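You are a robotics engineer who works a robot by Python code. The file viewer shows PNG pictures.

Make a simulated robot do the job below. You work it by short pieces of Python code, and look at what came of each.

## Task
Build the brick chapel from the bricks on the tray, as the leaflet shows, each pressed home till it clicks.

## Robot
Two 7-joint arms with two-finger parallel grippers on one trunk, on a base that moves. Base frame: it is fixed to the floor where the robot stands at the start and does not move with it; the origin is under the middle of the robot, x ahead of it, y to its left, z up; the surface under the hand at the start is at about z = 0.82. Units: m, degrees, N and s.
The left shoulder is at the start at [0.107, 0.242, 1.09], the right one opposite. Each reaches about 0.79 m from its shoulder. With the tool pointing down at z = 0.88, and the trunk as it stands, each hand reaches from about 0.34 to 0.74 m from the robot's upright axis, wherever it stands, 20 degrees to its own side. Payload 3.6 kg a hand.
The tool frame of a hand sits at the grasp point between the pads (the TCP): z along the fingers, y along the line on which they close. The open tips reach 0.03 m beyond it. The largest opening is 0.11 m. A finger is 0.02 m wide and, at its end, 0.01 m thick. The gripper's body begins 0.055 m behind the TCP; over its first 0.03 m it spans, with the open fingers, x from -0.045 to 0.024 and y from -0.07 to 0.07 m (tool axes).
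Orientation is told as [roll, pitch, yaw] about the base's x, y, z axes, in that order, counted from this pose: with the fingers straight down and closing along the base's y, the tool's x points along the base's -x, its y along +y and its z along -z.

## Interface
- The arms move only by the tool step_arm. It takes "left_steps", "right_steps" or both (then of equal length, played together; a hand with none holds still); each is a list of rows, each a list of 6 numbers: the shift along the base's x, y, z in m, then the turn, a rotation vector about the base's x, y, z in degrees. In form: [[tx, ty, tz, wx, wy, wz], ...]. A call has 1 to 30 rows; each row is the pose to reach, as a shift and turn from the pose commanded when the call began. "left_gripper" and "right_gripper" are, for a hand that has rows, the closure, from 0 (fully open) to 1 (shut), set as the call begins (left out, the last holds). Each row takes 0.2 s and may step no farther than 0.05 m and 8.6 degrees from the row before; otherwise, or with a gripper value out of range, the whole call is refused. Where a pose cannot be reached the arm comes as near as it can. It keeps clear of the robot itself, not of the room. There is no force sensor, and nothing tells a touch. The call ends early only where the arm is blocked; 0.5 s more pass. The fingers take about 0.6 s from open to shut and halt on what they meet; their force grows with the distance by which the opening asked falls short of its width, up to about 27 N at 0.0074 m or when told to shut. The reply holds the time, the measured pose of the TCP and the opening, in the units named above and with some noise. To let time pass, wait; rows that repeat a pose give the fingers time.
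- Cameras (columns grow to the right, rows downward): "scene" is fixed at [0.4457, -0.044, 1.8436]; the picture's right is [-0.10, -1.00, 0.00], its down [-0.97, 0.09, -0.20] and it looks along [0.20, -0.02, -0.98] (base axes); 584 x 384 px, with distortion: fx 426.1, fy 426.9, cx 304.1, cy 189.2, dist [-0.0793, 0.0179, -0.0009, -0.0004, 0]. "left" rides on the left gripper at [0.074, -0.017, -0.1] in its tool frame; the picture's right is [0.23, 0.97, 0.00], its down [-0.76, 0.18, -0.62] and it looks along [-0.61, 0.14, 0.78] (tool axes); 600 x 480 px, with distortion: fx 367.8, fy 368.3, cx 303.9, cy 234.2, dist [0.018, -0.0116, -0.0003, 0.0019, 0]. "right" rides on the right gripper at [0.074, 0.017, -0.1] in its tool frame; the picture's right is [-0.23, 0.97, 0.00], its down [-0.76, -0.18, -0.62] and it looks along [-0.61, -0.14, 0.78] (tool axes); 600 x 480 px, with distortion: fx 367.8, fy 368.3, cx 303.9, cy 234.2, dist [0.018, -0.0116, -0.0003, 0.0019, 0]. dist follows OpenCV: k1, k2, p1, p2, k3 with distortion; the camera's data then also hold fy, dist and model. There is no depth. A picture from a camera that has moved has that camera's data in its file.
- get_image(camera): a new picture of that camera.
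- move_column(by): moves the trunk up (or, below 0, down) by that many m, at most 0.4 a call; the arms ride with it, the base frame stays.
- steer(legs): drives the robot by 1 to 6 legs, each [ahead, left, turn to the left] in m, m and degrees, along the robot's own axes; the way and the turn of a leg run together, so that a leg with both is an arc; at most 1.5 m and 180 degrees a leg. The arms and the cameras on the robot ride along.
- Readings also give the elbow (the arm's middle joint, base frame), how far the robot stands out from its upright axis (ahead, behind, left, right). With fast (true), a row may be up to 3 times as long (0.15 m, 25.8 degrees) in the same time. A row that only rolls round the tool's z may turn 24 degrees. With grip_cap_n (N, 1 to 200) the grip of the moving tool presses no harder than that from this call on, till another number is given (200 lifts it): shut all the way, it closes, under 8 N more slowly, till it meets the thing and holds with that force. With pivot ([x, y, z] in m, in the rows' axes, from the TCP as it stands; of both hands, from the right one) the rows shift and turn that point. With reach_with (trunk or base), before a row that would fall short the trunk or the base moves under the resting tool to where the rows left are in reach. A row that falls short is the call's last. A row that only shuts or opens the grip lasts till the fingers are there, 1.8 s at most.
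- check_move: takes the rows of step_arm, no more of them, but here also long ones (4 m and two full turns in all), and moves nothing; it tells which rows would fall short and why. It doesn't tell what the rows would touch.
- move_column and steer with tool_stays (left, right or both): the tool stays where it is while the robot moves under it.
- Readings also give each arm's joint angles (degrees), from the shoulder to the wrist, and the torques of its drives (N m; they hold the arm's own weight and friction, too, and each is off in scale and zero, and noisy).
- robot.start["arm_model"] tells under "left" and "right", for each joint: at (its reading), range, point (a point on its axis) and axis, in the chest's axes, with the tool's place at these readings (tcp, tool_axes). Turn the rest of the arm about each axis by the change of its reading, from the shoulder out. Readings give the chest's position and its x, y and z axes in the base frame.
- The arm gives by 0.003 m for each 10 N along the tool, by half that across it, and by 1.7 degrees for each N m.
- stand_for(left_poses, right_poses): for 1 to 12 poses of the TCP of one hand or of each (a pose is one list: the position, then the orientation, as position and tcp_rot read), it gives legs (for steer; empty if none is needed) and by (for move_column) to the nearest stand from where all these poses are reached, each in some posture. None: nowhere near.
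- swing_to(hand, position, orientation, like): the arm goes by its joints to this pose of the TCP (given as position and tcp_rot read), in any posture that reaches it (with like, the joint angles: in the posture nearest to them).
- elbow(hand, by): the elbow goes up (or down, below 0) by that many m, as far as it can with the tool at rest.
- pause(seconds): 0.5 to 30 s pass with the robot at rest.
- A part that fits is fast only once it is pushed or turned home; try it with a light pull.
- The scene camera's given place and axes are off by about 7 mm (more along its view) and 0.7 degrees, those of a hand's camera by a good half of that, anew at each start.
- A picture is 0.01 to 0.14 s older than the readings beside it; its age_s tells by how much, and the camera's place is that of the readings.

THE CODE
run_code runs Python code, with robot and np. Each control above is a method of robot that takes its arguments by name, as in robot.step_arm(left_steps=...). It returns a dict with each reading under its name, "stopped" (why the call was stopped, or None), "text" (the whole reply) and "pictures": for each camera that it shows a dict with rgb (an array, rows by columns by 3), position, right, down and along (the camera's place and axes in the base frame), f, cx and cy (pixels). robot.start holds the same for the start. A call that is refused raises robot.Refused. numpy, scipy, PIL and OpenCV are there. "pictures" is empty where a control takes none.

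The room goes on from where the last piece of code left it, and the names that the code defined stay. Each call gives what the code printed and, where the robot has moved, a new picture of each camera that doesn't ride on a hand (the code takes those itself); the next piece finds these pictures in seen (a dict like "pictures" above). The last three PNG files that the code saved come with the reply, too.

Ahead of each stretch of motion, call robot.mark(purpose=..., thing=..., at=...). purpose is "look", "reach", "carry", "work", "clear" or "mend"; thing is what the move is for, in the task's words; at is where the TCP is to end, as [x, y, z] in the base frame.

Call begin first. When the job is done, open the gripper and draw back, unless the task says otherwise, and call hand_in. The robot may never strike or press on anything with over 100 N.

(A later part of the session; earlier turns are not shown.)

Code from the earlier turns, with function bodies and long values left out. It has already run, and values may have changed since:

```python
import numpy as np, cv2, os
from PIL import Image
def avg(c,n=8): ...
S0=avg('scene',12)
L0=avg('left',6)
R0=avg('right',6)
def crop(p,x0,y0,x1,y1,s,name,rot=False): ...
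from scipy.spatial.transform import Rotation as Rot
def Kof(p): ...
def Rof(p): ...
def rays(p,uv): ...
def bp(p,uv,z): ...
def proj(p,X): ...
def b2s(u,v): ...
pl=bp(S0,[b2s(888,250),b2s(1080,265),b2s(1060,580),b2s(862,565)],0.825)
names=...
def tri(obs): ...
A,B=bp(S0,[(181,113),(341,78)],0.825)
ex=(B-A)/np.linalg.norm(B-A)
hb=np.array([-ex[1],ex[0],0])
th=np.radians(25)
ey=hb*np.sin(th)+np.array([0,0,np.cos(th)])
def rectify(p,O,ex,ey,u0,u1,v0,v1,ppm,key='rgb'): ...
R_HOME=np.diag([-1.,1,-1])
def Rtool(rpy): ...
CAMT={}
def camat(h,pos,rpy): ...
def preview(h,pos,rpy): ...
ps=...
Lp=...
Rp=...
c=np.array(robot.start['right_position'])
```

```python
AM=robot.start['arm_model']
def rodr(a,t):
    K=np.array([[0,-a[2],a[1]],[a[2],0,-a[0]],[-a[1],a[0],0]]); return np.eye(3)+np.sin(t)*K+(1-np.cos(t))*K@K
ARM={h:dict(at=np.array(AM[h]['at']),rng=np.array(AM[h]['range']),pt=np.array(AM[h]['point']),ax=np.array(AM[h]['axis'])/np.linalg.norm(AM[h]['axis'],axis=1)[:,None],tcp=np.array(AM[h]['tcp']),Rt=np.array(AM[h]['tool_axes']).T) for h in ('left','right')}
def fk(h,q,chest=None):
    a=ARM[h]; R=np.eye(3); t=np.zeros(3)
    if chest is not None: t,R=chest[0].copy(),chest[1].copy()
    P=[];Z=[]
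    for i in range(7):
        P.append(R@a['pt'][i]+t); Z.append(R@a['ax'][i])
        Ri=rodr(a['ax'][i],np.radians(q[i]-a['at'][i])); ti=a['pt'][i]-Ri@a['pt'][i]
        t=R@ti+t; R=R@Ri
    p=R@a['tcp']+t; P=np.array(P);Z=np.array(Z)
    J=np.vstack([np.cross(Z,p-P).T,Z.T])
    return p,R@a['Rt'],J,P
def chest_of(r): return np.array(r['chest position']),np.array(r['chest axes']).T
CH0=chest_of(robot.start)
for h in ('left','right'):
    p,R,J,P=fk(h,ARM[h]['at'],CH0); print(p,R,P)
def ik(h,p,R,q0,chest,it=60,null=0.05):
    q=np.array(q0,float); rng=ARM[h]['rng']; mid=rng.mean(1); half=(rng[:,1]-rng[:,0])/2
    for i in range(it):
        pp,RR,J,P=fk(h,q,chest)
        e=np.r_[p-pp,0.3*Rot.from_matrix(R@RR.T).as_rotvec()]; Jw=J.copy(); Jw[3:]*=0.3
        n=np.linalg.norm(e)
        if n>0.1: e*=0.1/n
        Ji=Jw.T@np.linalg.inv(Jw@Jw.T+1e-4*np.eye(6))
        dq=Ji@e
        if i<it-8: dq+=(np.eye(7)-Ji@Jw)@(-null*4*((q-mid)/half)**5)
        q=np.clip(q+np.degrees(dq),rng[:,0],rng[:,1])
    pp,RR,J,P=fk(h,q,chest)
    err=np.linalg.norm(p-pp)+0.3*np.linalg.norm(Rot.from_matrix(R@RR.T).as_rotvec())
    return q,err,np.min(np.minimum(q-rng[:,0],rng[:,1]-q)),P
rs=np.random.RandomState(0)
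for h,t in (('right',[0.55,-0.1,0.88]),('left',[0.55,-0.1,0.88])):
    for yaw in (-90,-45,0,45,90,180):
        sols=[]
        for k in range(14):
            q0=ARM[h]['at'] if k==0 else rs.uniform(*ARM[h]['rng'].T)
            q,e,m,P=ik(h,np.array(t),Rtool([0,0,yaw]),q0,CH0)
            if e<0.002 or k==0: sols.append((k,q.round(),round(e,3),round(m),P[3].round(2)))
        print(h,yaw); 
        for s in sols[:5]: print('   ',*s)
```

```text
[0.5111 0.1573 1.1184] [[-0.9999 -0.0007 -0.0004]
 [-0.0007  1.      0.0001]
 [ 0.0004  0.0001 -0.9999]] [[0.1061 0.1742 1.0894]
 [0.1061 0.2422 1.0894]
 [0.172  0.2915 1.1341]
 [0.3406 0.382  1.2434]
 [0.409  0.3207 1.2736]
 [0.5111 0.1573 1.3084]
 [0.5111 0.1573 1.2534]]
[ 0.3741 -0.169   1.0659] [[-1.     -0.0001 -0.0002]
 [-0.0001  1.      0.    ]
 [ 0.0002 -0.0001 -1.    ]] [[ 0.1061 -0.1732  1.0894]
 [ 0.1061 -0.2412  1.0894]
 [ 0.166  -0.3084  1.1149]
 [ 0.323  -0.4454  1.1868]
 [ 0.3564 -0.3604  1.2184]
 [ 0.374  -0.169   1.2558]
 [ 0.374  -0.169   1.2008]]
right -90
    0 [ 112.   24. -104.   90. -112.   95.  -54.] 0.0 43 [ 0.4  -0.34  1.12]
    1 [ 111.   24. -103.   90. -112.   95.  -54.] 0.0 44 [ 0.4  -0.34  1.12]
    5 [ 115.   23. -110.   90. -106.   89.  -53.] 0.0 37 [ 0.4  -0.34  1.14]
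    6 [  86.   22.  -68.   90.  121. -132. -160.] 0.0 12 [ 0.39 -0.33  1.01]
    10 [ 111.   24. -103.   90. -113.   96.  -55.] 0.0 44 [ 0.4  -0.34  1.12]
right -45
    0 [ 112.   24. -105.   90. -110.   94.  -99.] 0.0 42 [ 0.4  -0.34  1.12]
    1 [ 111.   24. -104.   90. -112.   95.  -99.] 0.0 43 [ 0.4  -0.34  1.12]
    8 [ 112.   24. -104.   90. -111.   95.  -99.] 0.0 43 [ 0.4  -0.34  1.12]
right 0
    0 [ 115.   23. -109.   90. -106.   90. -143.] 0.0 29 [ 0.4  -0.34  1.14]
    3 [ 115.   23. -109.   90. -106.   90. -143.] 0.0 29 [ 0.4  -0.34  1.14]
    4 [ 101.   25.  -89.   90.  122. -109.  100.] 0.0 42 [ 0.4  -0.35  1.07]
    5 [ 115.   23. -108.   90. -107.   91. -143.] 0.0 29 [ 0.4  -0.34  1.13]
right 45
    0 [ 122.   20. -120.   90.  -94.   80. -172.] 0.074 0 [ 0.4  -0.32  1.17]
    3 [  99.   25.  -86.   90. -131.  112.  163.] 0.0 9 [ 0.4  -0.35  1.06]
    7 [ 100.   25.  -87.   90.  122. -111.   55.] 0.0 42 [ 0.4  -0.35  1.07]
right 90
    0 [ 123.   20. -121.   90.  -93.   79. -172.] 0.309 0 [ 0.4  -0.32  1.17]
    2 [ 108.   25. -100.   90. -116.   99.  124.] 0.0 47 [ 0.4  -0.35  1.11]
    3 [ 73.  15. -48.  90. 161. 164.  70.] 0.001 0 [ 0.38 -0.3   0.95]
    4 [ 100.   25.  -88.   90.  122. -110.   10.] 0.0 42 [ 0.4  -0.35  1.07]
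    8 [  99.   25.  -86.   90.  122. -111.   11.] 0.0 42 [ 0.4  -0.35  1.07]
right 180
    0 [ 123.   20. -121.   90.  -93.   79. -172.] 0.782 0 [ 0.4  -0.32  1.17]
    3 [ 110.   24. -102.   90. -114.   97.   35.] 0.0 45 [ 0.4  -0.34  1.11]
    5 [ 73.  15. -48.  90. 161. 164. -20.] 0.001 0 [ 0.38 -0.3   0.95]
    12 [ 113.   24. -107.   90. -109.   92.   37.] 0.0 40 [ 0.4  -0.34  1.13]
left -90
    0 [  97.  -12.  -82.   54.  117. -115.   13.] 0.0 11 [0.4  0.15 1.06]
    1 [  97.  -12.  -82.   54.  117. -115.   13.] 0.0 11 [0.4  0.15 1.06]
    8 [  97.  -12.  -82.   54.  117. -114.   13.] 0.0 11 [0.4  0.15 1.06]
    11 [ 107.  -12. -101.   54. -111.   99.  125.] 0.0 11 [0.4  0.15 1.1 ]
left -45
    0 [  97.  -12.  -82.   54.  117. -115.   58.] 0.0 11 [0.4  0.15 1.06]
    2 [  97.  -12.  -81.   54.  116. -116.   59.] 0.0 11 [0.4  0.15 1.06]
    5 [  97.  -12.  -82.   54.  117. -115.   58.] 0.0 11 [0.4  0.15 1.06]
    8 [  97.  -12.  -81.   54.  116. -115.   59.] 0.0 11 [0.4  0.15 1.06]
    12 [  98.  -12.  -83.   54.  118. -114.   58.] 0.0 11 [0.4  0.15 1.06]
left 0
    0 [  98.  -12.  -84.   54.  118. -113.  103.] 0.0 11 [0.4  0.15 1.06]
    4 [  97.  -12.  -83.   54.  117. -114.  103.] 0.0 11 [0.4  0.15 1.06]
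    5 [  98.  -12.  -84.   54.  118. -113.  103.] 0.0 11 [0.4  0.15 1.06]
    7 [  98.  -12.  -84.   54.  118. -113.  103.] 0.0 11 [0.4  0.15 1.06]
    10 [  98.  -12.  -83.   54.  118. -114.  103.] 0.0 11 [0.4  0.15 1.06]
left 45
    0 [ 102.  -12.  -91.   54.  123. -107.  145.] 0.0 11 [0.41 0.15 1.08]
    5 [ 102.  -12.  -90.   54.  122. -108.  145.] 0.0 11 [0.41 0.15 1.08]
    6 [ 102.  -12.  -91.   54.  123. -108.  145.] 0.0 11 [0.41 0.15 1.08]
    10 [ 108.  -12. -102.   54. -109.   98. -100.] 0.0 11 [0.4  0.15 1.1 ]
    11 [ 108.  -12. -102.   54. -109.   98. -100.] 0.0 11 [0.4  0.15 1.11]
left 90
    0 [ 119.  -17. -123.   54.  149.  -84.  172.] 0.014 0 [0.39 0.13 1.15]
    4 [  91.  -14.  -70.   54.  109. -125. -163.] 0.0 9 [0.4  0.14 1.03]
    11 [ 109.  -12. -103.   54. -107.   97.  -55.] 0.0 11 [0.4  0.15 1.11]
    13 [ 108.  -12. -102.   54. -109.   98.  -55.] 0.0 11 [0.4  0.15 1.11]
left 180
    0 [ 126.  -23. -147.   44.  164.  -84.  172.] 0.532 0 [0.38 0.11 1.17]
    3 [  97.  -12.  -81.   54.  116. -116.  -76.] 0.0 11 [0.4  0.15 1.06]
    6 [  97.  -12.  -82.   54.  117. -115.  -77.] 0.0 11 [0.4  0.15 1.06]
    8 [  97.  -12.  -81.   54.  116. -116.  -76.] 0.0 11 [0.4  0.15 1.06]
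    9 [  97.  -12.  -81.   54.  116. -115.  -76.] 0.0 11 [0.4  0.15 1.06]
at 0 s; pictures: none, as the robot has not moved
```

```python
def sf(l=None,r=None):
    kw={}
    if l: kw['left_poses']=[list(map(float,x)) for x in l]
    if r: kw['right_poses']=[list(map(float,x)) for x in r]
    try:
        o=robot.stand_for(**kw); return o['legs'],o['by']
    except Exception as e: return 'ERR',e
for x in (0.75,0.8,0.85,0.9,0.95,1.0,1.1,1.2):
    print(x,sf(r=[[x,-0.3,0.865,0,0,-90]]), sf(l=[[x,0.1,0.865,0,0,-90]],r=[[x+0.08,-0.3,0.865,0,0,-90]]))
pl=[[0.82,-0.16,0.88,0,0,-10],[0.72,-0.14,0.88,0,0,-10]]
print('both plate',sf(pl,pl))
print('A',sf(pl+[[0.787,0.065,0.865,0,0,-20],[0.628,0.222,0.865,0,0,-60]],pl+[[0.887,-0.34,0.865,0,0,-100],[0.891,-0.258,0.865,0,0,-10]]))
print('B',sf(pl+[[0.497,0.084,0.865,0,0,0],[0.44,0.168,0.865,0,0,-100]],pl+[[0.805,-0.28,0.865,0,0,0],[0.56,-0.2,0.865,0,0,-10]]))
```

```text
0.75 ([[0.075, 0.0, 0.0], [0.0, 0.0, 15.0]], -0.1) ([[0.3, -0.15, 0.0]], 0.1)
0.8 ([[0.15, -0.075, 0.0], [0.0, 0.0, 15.0]], 0.0) ([[0.3, -0.15, 0.0], [0.0, 0.0, 15.0]], 0.1)
0.85 ([[0.3, -0.075, 0.0], [0.0, 0.0, 15.0]], 0.1) ([[0.3, -0.075, 0.0], [0.0, 0.0, 15.0]], 0.1)
0.9 ([[0.3, -0.075, 0.0], [0.0, 0.0, 15.0]], 0.1) (None, None)
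0.95 ([[0.3, -0.225, 0.0], [0.0, 0.0, 30.0]], 0.1) (None, None)
1.0 ([[0.3, -0.3, 0.0], [0.0, 0.0, 60.0]], 0.1) (None, None)
1.1 (None, None) (None, None)
1.2 ([[1.125, -0.975, 0.0], [0.0, 0.0, 90.0]], -0.1) (None, None)
both plate ([[0.3, -0.15, 0.0]], 0.1)
A ([[0.3, -0.225, 0.0], [0.0, 0.0, 15.0]], 0.1)
B ([[0.3, -0.3, 0.0], [0.0, 0.0, 15.0]], 0.1)
at 0 s; pictures: scene
```

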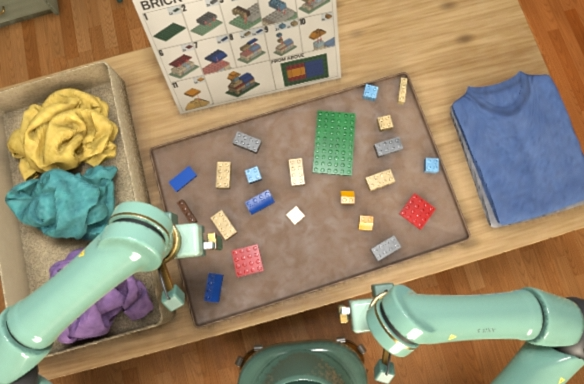

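```python
robot.mark(purpose='reach',thing='bricks on the tray',at=[0.51,0.157,1.218])
r=robot.move_column(by=0.1); print(r['text']); ST=r
```

```text
t: 1.8
left_position: [0.5134, 0.1575, 1.2171]
left_tcp_rot: [0.0, -0.1, 0.0]
left_opening: 0.1101
left_joint angles: [135.8, 26.6, -108.5, 79.6, 162.5, -118.2, 89.2]
left_joint torques: [13.95, 0.02, 5.52, -3.98, 0.16, -0.08, 0.02]
left_elbow: [0.3056, 0.3583, 1.3628]
right_position: [0.3766, -0.1699, 1.1654]
right_tcp_rot: [0.1, 0.4, 0.0]
right_opening: 0.1101
right_joint angles: [125.5, 44.5, -88.9, 119.3, -104.1, 121.1, -144.7]
right_joint torques: [13.16, -1.53, 7.11, -1.89, 0.12, 0.18, 0.09]
right_elbow: [0.2862, -0.4387, 1.3036]
trunk travel left (down, up): [-0.307, 0.456]
robot x, y, heading: [0.0035, 0.0005, 0.1]
stands out: [0.566, 0.27, 0.432, 0.501]
chest position: [0.0524, -0.0002, 1.1938]
chest axes: [[0.9897, 0.0, -0.1428], [0.0, 1.0, 0.0], [0.1428, 0.0, 0.9897]]
at 2 s; pictures: scene
```

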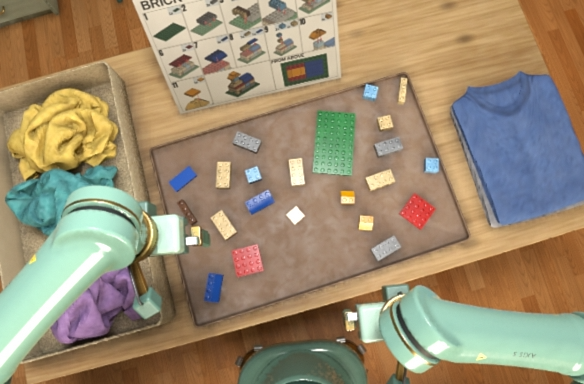

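```python
def snap(h,n=4):
    a=[];ps=[];Rs=[]
    for i in range(n):
        p=robot.get_image(camera=h)['pictures'][h]; a.append(p['rgb'].astype(np.float32)); ps.append(np.array(p['position'])); Rs.append(Rof(p))
    p=dict(p); p['f32']=np.mean(a,0); p['rgb']=np.clip(p['f32'],0,255).astype(np.uint8); p['position']=np.mean(ps,0); p['possd']=np.std(ps,0)
    M=np.mean(Rs,0);u,s,vt=np.linalg.svd(M);M=u@vt; p.update(right=M[:,0],down=M[:,1],along=M[:,2],cam=h); return p
L1=snap('left',8);R1=snap('right',8);S1=snap('scene',8)
print(L1['position'],L1['possd'],R1['position'],R1['possd'])
print(robot.get_image(camera='left').keys())
Image.fromarray(np.vstack([L1['rgb'][:330],R1['rgb'][:370]])).resize((1200,1400),Image.LANCZOS).save('a.png')
C=dict(g1=[(487,357),(610,398),(585,462),(463,415)],g2=[(1170,420),(1295,383),(1317,442),(1190,483)],g3=[(1155,943),(1272,877),(1308,935),(1192,1006)],
t1=[(455,510),(448,640),(380,637),(388,508)],t2=[(810,490),(826,622),(758,628),(742,495)],t3=[(1127,588),(1254,545),(1277,605),(1150,652)],t4=[(410,750),(485,858),(430,898),(353,790)],
t22=[(1187,285),(1252,274),(1267,338),(1200,350)],arch=[(1337,90),(1323,215),(1290,210),(1305,87)],brown=[(213,697),(285,805),(258,822),(187,713)],
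b1=[(524,552),(585,530),(608,592),(545,615)],b2=[(1128,120),(1194,130),(1182,197),(1115,185)],b3=[(1428,489),(1497,490),(1494,560),(1425,560)],
r1=[(458,953),(587,920),(620,1052),(487,1087)],r2=[(1375,665),(1480,742),(1405,850),(1296,770)],s1=[(523,712),(642,648),(676,710),(557,774)],s2=[(418,1073),(395,1214),(322,1205),(345,1065)],
tile=[(143,610),(245,530),(287,578),(183,660)],o1=[(1003,655),(1074,655),(1074,720),(1003,720)],o2=[(1099,776),(1168,779),(1164,853),(1095,850)],otile=[(780,729),(826,778),(775,826),(730,776)],
plate=[(888,250),(1080,265),(1060,580),(862,565)])
BR={}
for k,v in C.items():
    z=0.836 if k in('r1','r2','tile','otile','plate') else 0.848
    P=bp(S0,[b2s(*x) for x in v],z); d=(P[1]-P[0]+P[2]-P[3])/2; e=(P[0]-P[3]+P[1]-P[2])/2
    yaw=(np.degrees(np.arctan2(d[1],d[0]))-90+90)%180-90   # hand yaw that closes along d
    BR[k]=np.r_[P.mean(0)[:2],yaw]; print(k,BR[k].round(3),np.linalg.norm(d).round(4),np.linalg.norm(e).round(4))
CH1=chest_of(ST); b0=np.array([0.0035,0.0005,0])
def chest_at(x,y,hd,ch=CH1):
    Rz=Rot.from_euler('z',hd,degrees=True).as_matrix(); return np.array([x,y,0])+Rz@(ch[0]-b0),Rz@ch[1]
QN={'left':np.array([115,20,-95,85,125,-110,60.]),'right':np.array([115,25,-100,90,-110,95,-100.])}
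def reach(h,xy,z,ch):
    hd=np.degrees(np.arctan2(ch[1][1,0],ch[1][0,0]))
    q,e,m,P=ik(h,np.r_[xy,z],Rtool([0,0,hd-100]),QN[h],ch,it=35)
    return (round(m) if e<0.001 else -1), round(float(np.linalg.norm(P[5]-P[1])),2)
pts={k:v[:2] for k,v in BR.items() if k!='plate'}; pts['Pn']=BR['plate'][:2]-0.056*np.array([.984,-.18]); pts['Pf']=BR['plate'][:2]+0.056*np.array([.984,-.18])
for st in [(0.3,-0.2,12),(0.29,-0.15,8),(0.3,-0.25,15),(0.3,-0.17,0),(0.28,-0.12,12)]:
    ch=chest_at(*st); print(st)
    print('  '.join(f"{k}:L{reach('left',v,0.865,ch)}R{reach('right',v,0.865,ch)}" for k,v in pts.items()))
```

```text
[0.4386 0.1393 1.3169] [0. 0. 0.] [ 0.3043 -0.1526  1.2657] [0. 0. 0.]
dict_keys(['stopped', 'text', 'taken', 'pictures'])
g1 [  0.784   0.064 -25.954] 0.0649 0.0331
g2 [ 0.738 -0.279 12.164] 0.0661 0.0324
g3 [ 0.494 -0.241 23.946] 0.064 0.0324
t1 [ 0.706  0.127 83.469] 0.0641 0.0328
t2 [  0.697  -0.05  -88.624] 0.0661 0.0328
t3 [ 0.658 -0.248 14.094] 0.0661 0.0321
t4 [  0.585   0.133 -58.953] 0.0634 0.032
t22 [ 0.801 -0.28   5.022] 0.0337 0.0342
arch [ 0.882 -0.336 75.159] 0.0687 0.0166
brown [  0.624   0.219 -59.955] 0.0638 0.0146
b1 [ 0.7    0.056 15.019] 0.0316 0.0329
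b2 [  0.885  -0.255 -15.331] 0.0339 0.0367
b3 [ 0.682 -0.379 -5.828] 0.0341 0.0356
r1 [0.498 0.085 9.12 ] 0.0632 0.0637
r2 [  0.574  -0.33  -42.893] 0.063 0.0654
s1 [ 0.631  0.044 23.323] 0.0639 0.0342
s2 [ 0.442  0.165 76.93 ] 0.0639 0.034
tile [ 0.709  0.229 34.309] 0.0632 0.0328
o1 [ 0.622 -0.164 -5.561] 0.0338 0.0314
o2 [ 0.557 -0.201 -8.148] 0.0326 0.0351
otile [  0.593  -0.037 -53.021] 0.0323 0.0331
plate [  0.765  -0.15  -10.06 ] 0.0968 0.1635
(0.3, -0.2, 12)
g1:L(53, 0.49)R(-1, 0.6)  g2:L(3, 0.55)R(30, 0.38)  g3:L(13, 0.37)R(-1, 0.24)  t1:L(41, 0.42)R(-1, 0.6)  t2:L(40, 0.42)R(21, 0.49)  t3:L(15, 0.47)R(19, 0.33)  t4:L(15, 0.31)R(-1, 0.58)  t22:L(-1, 0.6)R(40, 0.43)  arch:L(-1, 0.6)R(43, 0.49)  brown:L(30, 0.38)R(-1, 0.6)  b1:L(38, 0.41)R(-1, 0.57)  b2:L(-1, 0.6)R(42, 0.52)  b3:L(-1, 0.57)R(13, 0.3)  r1:L(-1, 0.24)R(-1, 0.52)  r2:L(1, 0.48)R(-1, 0.24)  s1:L(22, 0.34)R(2, 0.53)  s2:L(-1, 0.24)R(-1, 0.56)  tile:L(50, 0.45)R(-1, 0.6)  o1:L(30, 0.4)R(25, 0.36)  o2:L(23, 0.37)R(12, 0.3)  otile:L(17, 0.32)R(15, 0.45)  Pn:L(31, 0.46)R(37, 0.43)  Pf:L(15, 0.56)R(39, 0.5)
(0.29, -0.15, 8)
g1:L(52, 0.48)R(-1, 0.6)  g2:L(-1, 0.58)R(33, 0.39)  g3:L(8, 0.4)R(-1, 0.24)  t1:L(38, 0.41)R(-1, 0.6)  t2:L(42, 0.42)R(25, 0.47)  t3:L(10, 0.5)R(19, 0.33)  t4:L(12, 0.3)R(-1, 0.56)  t22:L(-1, 0.6)R(41, 0.44)  arch:L(-1, 0.59)R(43, 0.51)  brown:L(24, 0.35)R(-1, 0.6)  b1:L(36, 0.4)R(5, 0.55)  b2:L(-1, 0.6)R(43, 0.53)  b3:L(-1, 0.58)R(17, 0.32)  r1:L(-1, 0.24)R(-1, 0.49)  r2:L(-1, 0.51)R(-1, 0.24)  s1:L(21, 0.34)R(7, 0.51)  s2:L(-1, 0.24)R(-1, 0.53)  tile:L(43, 0.43)R(-1, 0.6)  o1:L(25, 0.42)R(22, 0.34)  o2:L(18, 0.4)R(8, 0.28)  otile:L(19, 0.33)R(19, 0.42)  Pn:L(27, 0.47)R(37, 0.42)  Pf:L(10, 0.58)R(40, 0.5)
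(0.3, -0.25, 15)
g1:L(53, 0.5)R(-1, 0.6)  g2:L(9, 0.53)R(33, 0.39)  g3:L(20, 0.34)R(6, 0.27)  t1:L(48, 0.44)R(-1, 0.6)  t2:L(41, 0.42)R(16, 0.51)  t3:L(20, 0.45)R(23, 0.34)  t4:L(21, 0.34)R(-1, 0.59)  t22:L(-1, 0.59)R(40, 0.44)  arch:L(-1, 0.6)R(43, 0.49)  brown:L(39, 0.41)R(-1, 0.6)  b1:L(42, 0.42)R(-1, 0.6)  b2:L(-1, 0.6)R(42, 0.52)  b3:L(-1, 0.55)R(13, 0.3)  r1:L(2, 0.25)R(-1, 0.55)  r2:L(7, 0.45)R(0, 0.24)  s1:L(25, 0.36)R(-1, 0.56)  s2:L(3, 0.25)R(-1, 0.58)  tile:L(58, 0.48)R(-1, 0.6)  o1:L(32, 0.38)R(32, 0.38)  o2:L(24, 0.35)R(18, 0.33)  otile:L(17, 0.32)R(10, 0.48)  Pn:L(36, 0.45)R(33, 0.45)  Pf:L(18, 0.56)R(35, 0.52)
(0.3, -0.17, 0)
g1:L(46, 0.44)R(-1, 0.6)  g2:L(14, 0.53)R(38, 0.42)  g3:L(15, 0.36)R(2, 0.25)  t1:L(28, 0.37)R(-1, 0.6)  t2:L(30, 0.38)R(12, 0.51)  t3:L(23, 0.45)R(26, 0.36)  t4:L(5, 0.26)R(-1, 0.57)  t22:L(8, 0.57)R(40, 0.47)  arch:L(-1, 0.59)R(43, 0.54)  brown:L(18, 0.33)R(-1, 0.6)  b1:L(26, 0.36)R(-1, 0.58)  b2:L(-1, 0.6)R(32, 0.56)  b3:L(-1, 0.56)R(22, 0.34)  r1:L(-1, 0.24)R(-1, 0.52)  r2:L(6, 0.47)R(4, 0.26)  s1:L(12, 0.3)R(-1, 0.54)  s2:L(-1, 0.24)R(-1, 0.54)  tile:L(36, 0.4)R(-1, 0.6)  o1:L(29, 0.37)R(31, 0.38)  o2:L(26, 0.36)R(16, 0.31)  otile:L(9, 0.28)R(8, 0.46)  Pn:L(42, 0.42)R(28, 0.46)  Pf:L(30, 0.53)R(25, 0.54)
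(0.28, -0.12, 12)
g1:L(40, 0.51)R(10, 0.58)  g2:L(-1, 0.59)R(29, 0.37)  g3:L(1, 0.44)R(-1, 0.24)  t1:L(44, 0.43)R(0, 0.58)  t2:L(32, 0.46)R(36, 0.44)  t3:L(-1, 0.54)R(15, 0.31)  t4:L(17, 0.32)R(0, 0.53)  t22:L(-1, 0.6)R(41, 0.43)  arch:L(-1, 0.59)R(45, 0.5)  brown:L(28, 0.37)R(-1, 0.59)  b1:L(44, 0.43)R(17, 0.52)  b2:L(-1, 0.6)R(43, 0.51)  b3:L(-1, 0.59)R(16, 0.32)  r1:L(1, 0.25)R(3, 0.46)  r2:L(-1, 0.54)R(-1, 0.24)  s1:L(29, 0.37)R(18, 0.47)  s2:L(-1, 0.24)R(-1, 0.52)  tile:L(48, 0.45)R(-1, 0.6)  o1:L(16, 0.46)R(16, 0.32)  o2:L(9, 0.44)R(3, 0.25)  otile:L(28, 0.37)R(29, 0.39)  Pn:L(16, 0.51)R(35, 0.4)  Pf:L(-1, 0.6)R(41, 0.48)
at 2 s; pictures: a.png
```

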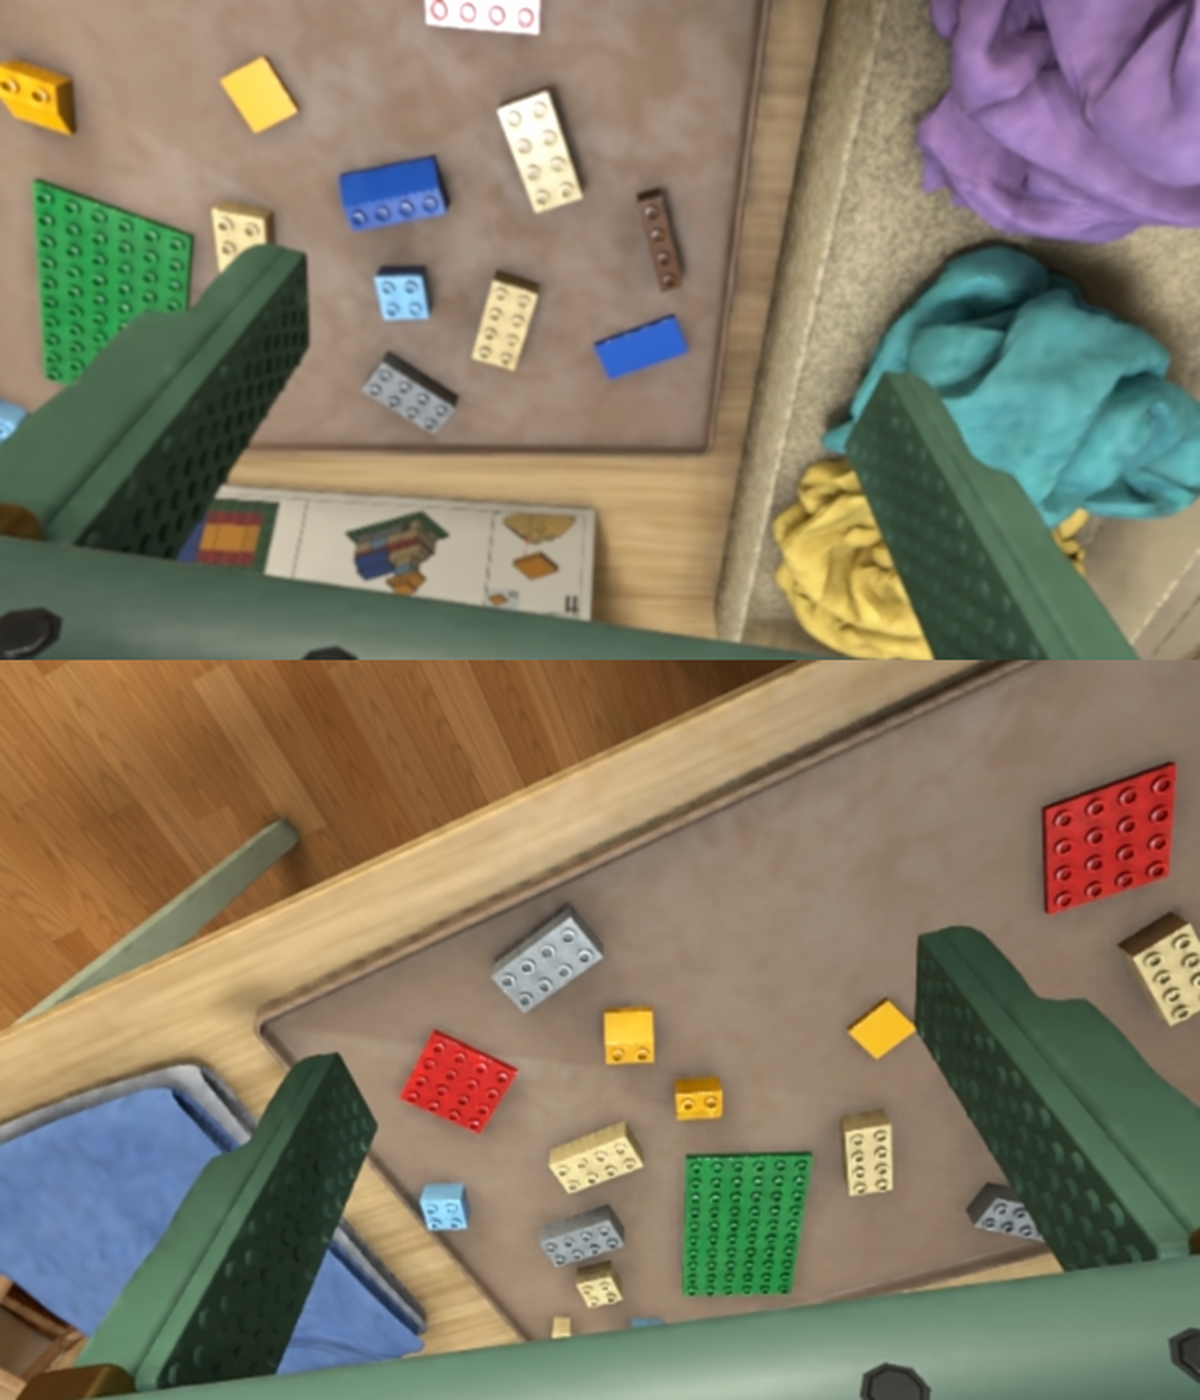

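```python
asg={'left':['g1','t1','t4','brown','r1','s2','tile','otile','Pn','Pf'],'right':['arch','b2','b3','r2','o2','g3','Pn','Pf']}
res=[]
for x in (0.24,0.26,0.28,0.30):
  for y in (-0.22,-0.26,-0.30):
    for hd in (4,10,16):
        ch=chest_at(x,y,hd); o={h+k:reach(h,pts[k],0.865,ch) for h in asg for k in asg[h]}
        m=min(v[0] for v in o.values()); dm=max(v[1] for v in o.values())
        res.append((m,dm,x,y,hd,sorted(o.items(),key=lambda t:t[1][0])[:4]))
res.sort(key=lambda t:-t[0])
for r_ in res[:12]: print(r_)
```

```text
(11, 0.59, 0.26, -0.3, 16, [('rightr2', (11, 0.29)), ('leftr1', (14, 0.31)), ('leftPf', (14, 0.59)), ('lefts2', (15, 0.31))])
(9, 0.6, 0.24, -0.26, 10, [('leftr1', (9, 0.29)), ('lefts2', (9, 0.28)), ('rightr2', (14, 0.31)), ('leftPf', (15, 0.59))])
(8, 0.57, 0.28, -0.3, 16, [('rightr2', (8, 0.28)), ('leftr1', (10, 0.29)), ('lefts2', (13, 0.3)), ('rightg3', (16, 0.32))])
(7, 0.6, 0.26, -0.3, 10, [('rightPf', (7, 0.6)), ('leftr1', (9, 0.29)), ('lefts2', (12, 0.3)), ('rightr2', (16, 0.32))])
(6, 0.58, 0.26, -0.26, 10, [('leftr1', (6, 0.27)), ('lefts2', (6, 0.27)), ('rightr2', (11, 0.29)), ('rightg3', (14, 0.31))])
(6, 0.6, 0.26, -0.26, 16, [('leftPf', (6, 0.6)), ('rightr2', (6, 0.27)), ('leftr1', (10, 0.29)), ('lefts2', (10, 0.29))])
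(6, 0.58, 0.28, -0.3, 10, [('leftr1', (6, 0.27)), ('lefts2', (10, 0.29)), ('rightr2', (13, 0.3)), ('rightPf', (13, 0.58))])
(6, 0.55, 0.3, -0.3, 16, [('rightr2', (6, 0.27)), ('leftr1', (7, 0.28)), ('lefts2', (11, 0.29)), ('rightg3', (15, 0.31))])
(4, 0.6, 0.24, -0.22, 10, [('lefts2', (4, 0.26)), ('leftPf', (4, 0.6)), ('leftr1', (7, 0.28)), ('rightr2', (10, 0.29))])
(3, 0.56, 0.28, -0.26, 10, [('leftr1', (3, 0.25)), ('lefts2', (4, 0.26)), ('rightr2', (8, 0.28)), ('rightg3', (13, 0.3))])
(3, 0.58, 0.28, -0.26, 16, [('rightr2', (3, 0.26)), ('leftr1', (7, 0.27)), ('lefts2', (7, 0.28)), ('rightg3', (9, 0.28))])
(3, 0.57, 0.3, -0.3, 10, [('leftr1', (3, 0.26)), ('lefts2', (8, 0.28)), ('rightr2', (10, 0.29)), ('leftotile', (13, 0.3))])
at 2 s; pictures: none, as the robot has not moved
```

```python
print('leg foot',bp(R1,[(143,88)],0.0))
th=np.radians(14); V=np.array([[np.sin(th)/th,-(1-np.cos(th))/th],[(1-np.cos(th))/th,np.sin(th)/th]])
ab=np.linalg.solve(V,[0.277,-0.29]); print(ab)
robot.mark(purpose='reach',thing='bricks on the tray',at=[0.735,-0.015,1.217])
r=robot.steer(legs=[[float(ab[0]),float(ab[1]),14.0]]); print(r['text']); ST=r
L2=snap('left');R2=snap('right')
Image.fromarray(np.vstack([L2['rgb'][:330],R2['rgb'][:370]])).resize((1200,1400),Image.LANCZOS).rotate(180).save('a.png')
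```

```text
leg foot [[ 0.5485 -0.7635  0.    ]]
[ 0.2402 -0.3224]
t: 5.8
left_position: [0.7385, -0.0153, 1.2182]
left_tcp_rot: [0.1, 0.0, 14.2]
left_opening: 0.1101
left_joint angles: [135.9, 26.5, -108.6, 79.5, 162.7, -118.4, 89.2]
left_joint torques: [13.19, -0.2, 5.27, -3.76, 0.07, -0.02, 0.04]
left_elbow: [0.4884, 0.1276, 1.3614]
right_position: [0.6848, -0.3644, 1.1656]
right_tcp_rot: [0.0, 0.2, 14.2]
right_opening: 0.1101
right_joint angles: [125.6, 44.5, -88.8, 119.3, -104.1, 121.2, -144.7]
right_joint torques: [12.56, -1.78, 6.4, -1.48, -0.01, 0.07, 0.08]
right_elbow: [0.6637, -0.6482, 1.306]
trunk travel left (down, up): [-0.307, 0.456]
robot x, y, heading: [0.2787, -0.2921, 14.1]
stands out: [0.565, 0.303, 0.431, 0.502]
chest position: [0.3287, -0.2792, 1.1932]
chest axes: [[0.9602, 0.2406, -0.1419], [-0.243, 0.97, 0.0004], [0.1377, 0.0341, 0.9899]]
at 6 s; pictures: scene, a.png
```

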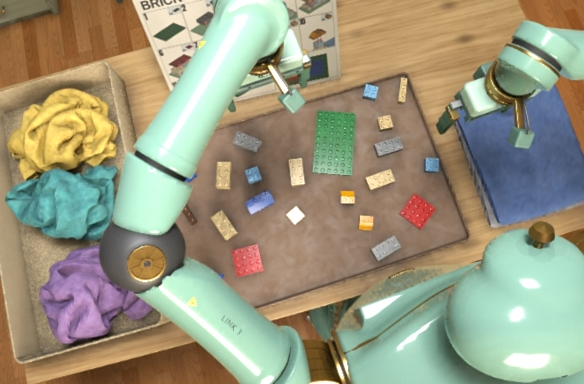

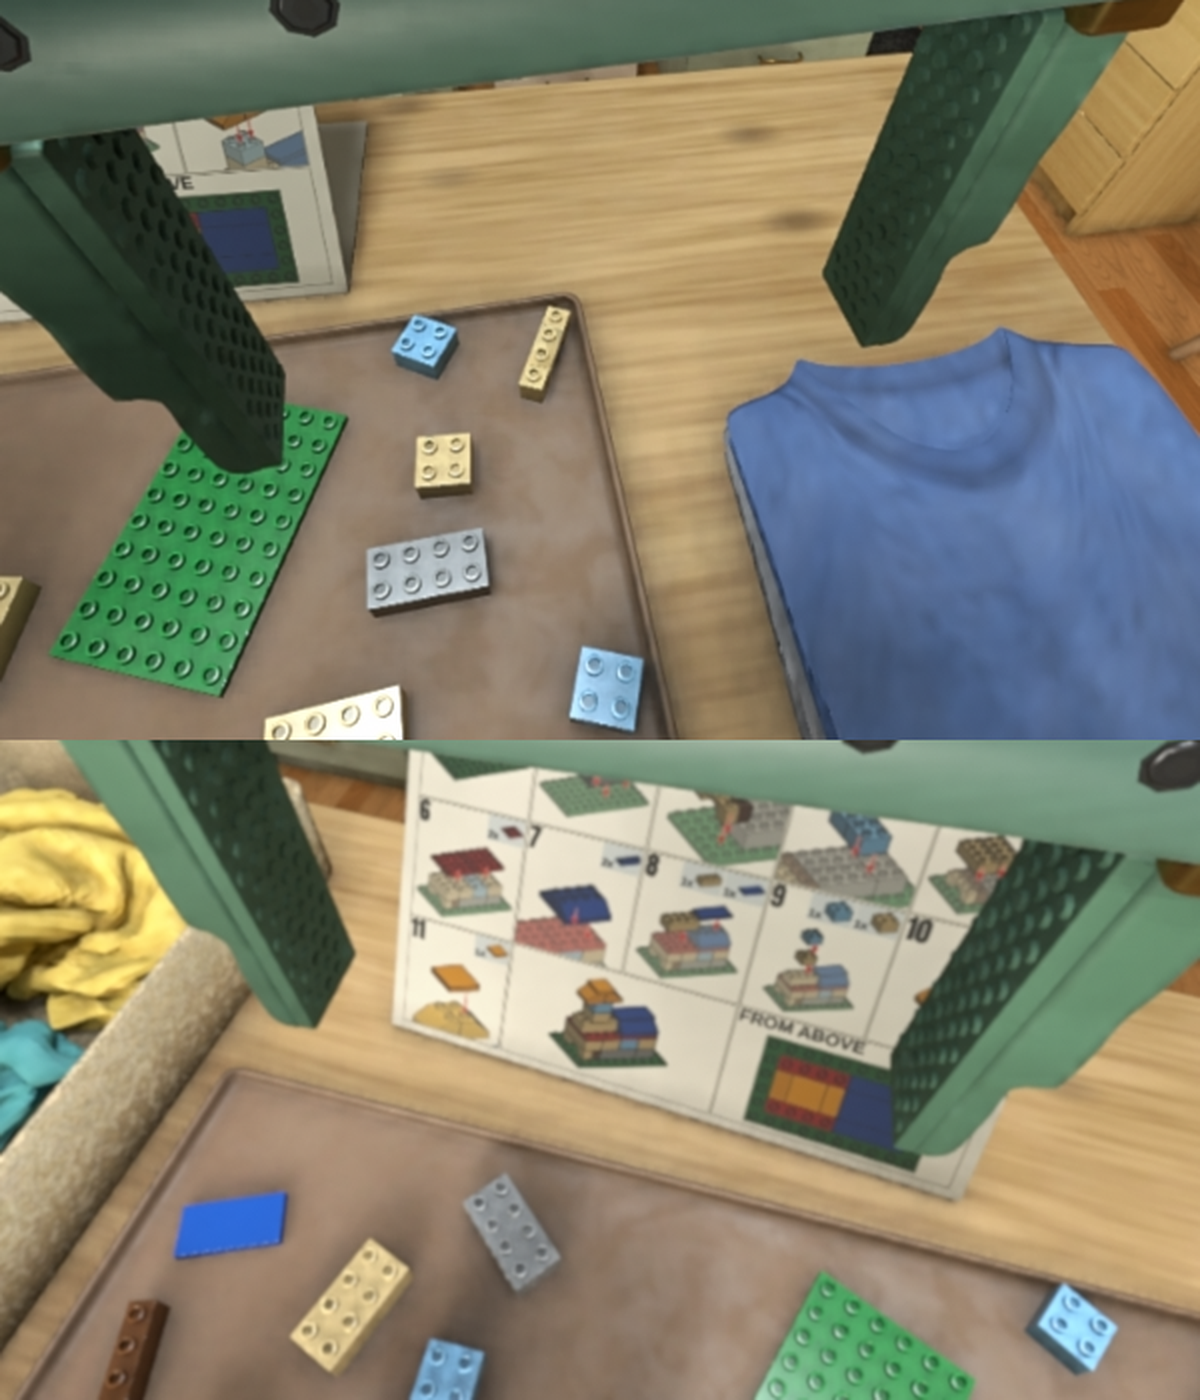

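```python
from scipy.spatial.transform import Slerp
CMD={h:[np.array(ST[h+'_position'],float),Rot.from_euler('xyz',ST[h+'_tcp_rot'],degrees=True)] for h in ('left','right')}
LOG=[]
def asrot(x):
    if isinstance(x,Rot): return x
    if np.isscalar(x): return Rot.from_euler('z',x,degrees=True)
    return Rot.from_euler('xyz',x,degrees=True)
def dense(h,wps,round_=0.03):
    P=[CMD[h][0]]+[np.array(w[0],float) for w in wps]; Rs=[CMD[h][1]]+[asrot(w[1]) for w in wps]
    pos=[];rv=[]
    for i in range(len(P)-1):
        d=(Rs[i+1]*Rs[i].inv()).as_rotvec()
        for t in np.linspace(0,1,200,endpoint=False):
            pos.append(P[i]+(P[i+1]-P[i])*t)
        rv.append(Rot.from_rotvec(np.linspace(0,1,200,endpoint=False)[:,None]*d)*Rs[i])
    pos.append(P[-1]); rv.append(Rot.concatenate([Rs[-1]]))
    return np.array(pos),Rot.concatenate(rv)
def mkrows(h,wps,n=None,vmax=0.04,wmax=7.5,ease=True):
    pos,R=dense(h,wps)
    ds=np.maximum(np.linalg.norm(np.diff(pos,axis=0),axis=1)/vmax,np.degrees((R[1:]*R[:-1].inv()).magnitude())/wmax)
    s=np.r_[0,np.cumsum(ds+1e-9)]; L=s[-1]
    if n is None: n=int(np.ceil(L+(1.0 if ease and L>1.5 else 0)-1e-6)); n=max(n,1)
    w=np.ones(n)
    if ease and n>=3: w[0]=0.6; w[-1]=0.4
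    t=np.cumsum(w)/w.sum()*L
    out=[]
    for x in t:
        k=min(np.searchsorted(s,x-1e-9),len(s)-1)
        out.append((pos[k],R[k]))
    out[-1]=(pos[-1],R[len(R)-1])
    return out
def torows(h,ps,base=None):
    p0,R0_=base or CMD[h]
    return [list(map(float,np.r_[p-p0,np.degrees((R*R0_.inv()).as_rotvec())])) for p,R in ps]
def play(seq,grip=None,quiet=False,**kw):
    global ST
    N=len(next(iter(seq.values())))
    for a in range(0,N,30):
        args=dict(kw)
        for h,ps in seq.items():
            args[h+'_steps']=torows(h,ps[a:a+30])
            if grip and grip.get(h) is not None and a==0: args[h+'_gripper']=float(grip[h])
        r=robot.step_arm(**args); ST=r
        for h,ps in seq.items():
            p,R=ps[a:a+30][-1]; CMD[h]=[p.copy(),R]
            LOG.append((h,p.copy(),R,np.array(r[h+'_position']),np.array(r[h+'_tcp_rot']),np.array(r[h+'_joint angles']),np.array(r[h+'_joint torques']),r[h+'_opening']))
        if r['stopped'] or 'short' in r['text']:
            print('!!!',r['stopped'],r['text']); raise RuntimeError('stopped')
    if not quiet:
        for h in seq: rep(h)
    return r
def rep(h):
    r=ST; print(h,'t',r['t'],'pos',r[h+'_position'],'rot',r[h+'_tcp_rot'],'err mm',((np.array(r[h+'_position'])-CMD[h][0])*1000).round(1),'open',r[h+'_opening'],'q',r[h+'_joint angles'])
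def go(left=None,right=None,lg=None,rg=None,vmax=0.04,wmax=7.5,ease=True,check=False,**kw):
    W={h:w for h,w in (('left',left),('right',right)) if w}
    n=max(len(mkrows(h,w,None,vmax,wmax,ease)) for h,w in W.items())
    seq={h:mkrows(h,w,n,vmax,wmax,ease) for h,w in W.items()}
    if check:
        k=max(1,int(np.ceil(n/30)))
        t=robot.check_move(**{h+'_steps':torows(h,ps[::-1][::k][::-1]) for h,ps in seq.items()})['text']; print(n,'rows:',t); return t
    return play(seq,{'left':lg,'right':rg},**kw)
def G(w): return float(np.clip(1-w/0.11,0,1))
def preview(h,pos,rpy):
    q=camat(h,pos,rpy); im=q['rgb'].copy()
    for u in np.linspace(0.009,0.412,6):
        pts_=proj(q,[A+u*ex+v*ey for v in np.linspace(0.01,0.28,10)]); cv2.polylines(im,[pts_.astype(np.int32)],False,(255,0,0),1)
    for v in [0.01,0.10,0.19,0.28]:
        pts_=proj(q,[A+u*ex+v*ey for u in np.linspace(0,0.42,10)]); cv2.polylines(im,[pts_.astype(np.int32)],False,(255,255,0),1)
    return im
ps=[([0.85,-0.02,1.10],[0,-45,-5]),([0.88,-0.03,1.10],[0,-45,-3]),([0.87,-0.03,1.08],[0,-50,0]),([0.90,-0.03,1.11],[0,-40,0])]
Image.fromarray(np.vstack([np.hstack([preview('left',*ps[0]),preview('left',*ps[1])]),np.hstack([preview('left',*ps[2]),preview('left',*ps[3])])])).save('b.png')
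for p_ in ps: go(left=[p_],check=True)
```

```text
8 rows: every row is in reach
8 rows: every row is in reach
8 rows: every row is in reach
7 rows: every row is in reach
at 6 s; pictures: scene, b.png
```

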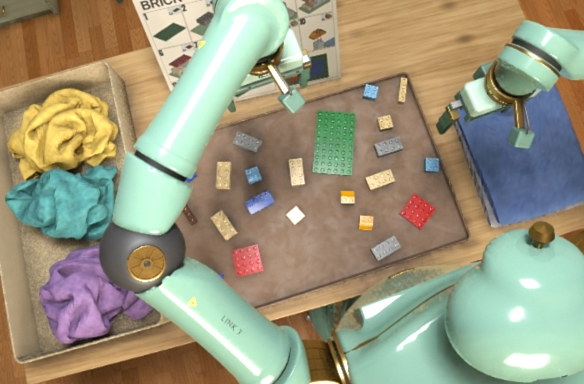

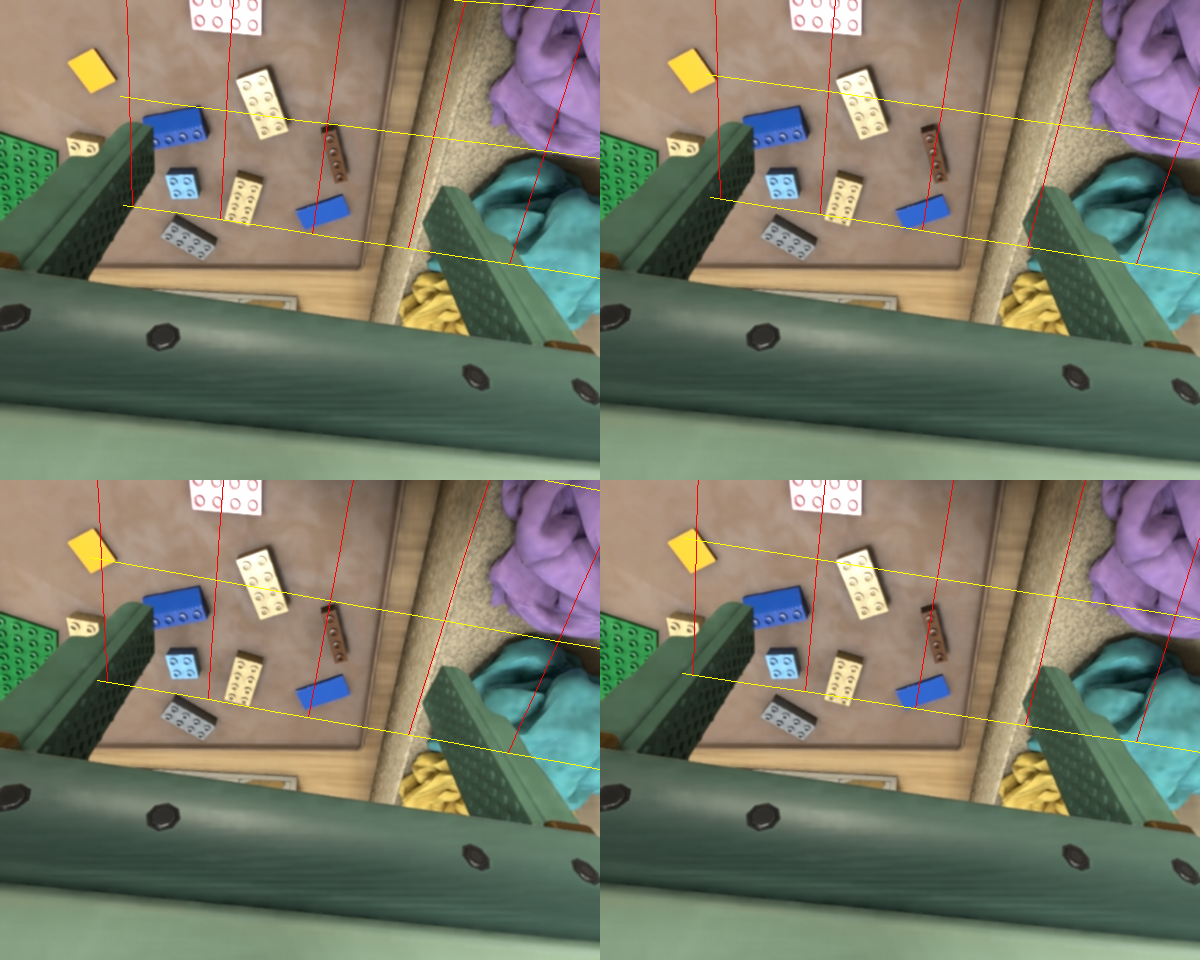

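```python
robot.mark(purpose='look',thing='leaflet',at=[0.845,-0.02,1.115])
go(left=[([0.845,-0.02,1.115],[0,-45,-5])])
L3=snap('left',12)
Image.fromarray(L3['rgb'][:330]).resize((1800,990),Image.LANCZOS).rotate(180).save('a.png')
Image.fromarray(rectify(L3,A,ex,ey,0.07,0.26,0.09,0.30,7500)).save('b.png')
Image.fromarray(rectify(L3,A,ex,ey,0.235,0.43,0.09,0.30,7500)).save('c.png')
```

```text
left t 7.8 pos [0.8447, -0.0194, 1.1161] rot [-0.2, -45.2, -5.1] err mm [-0.3  0.6  1.1] open 0.1101 q [110.2, 38.4, -95.3, 101.1, 84.5, -69.4, 72.0]
at 8 s; pictures: scene, a.png, b.png, c.png
```

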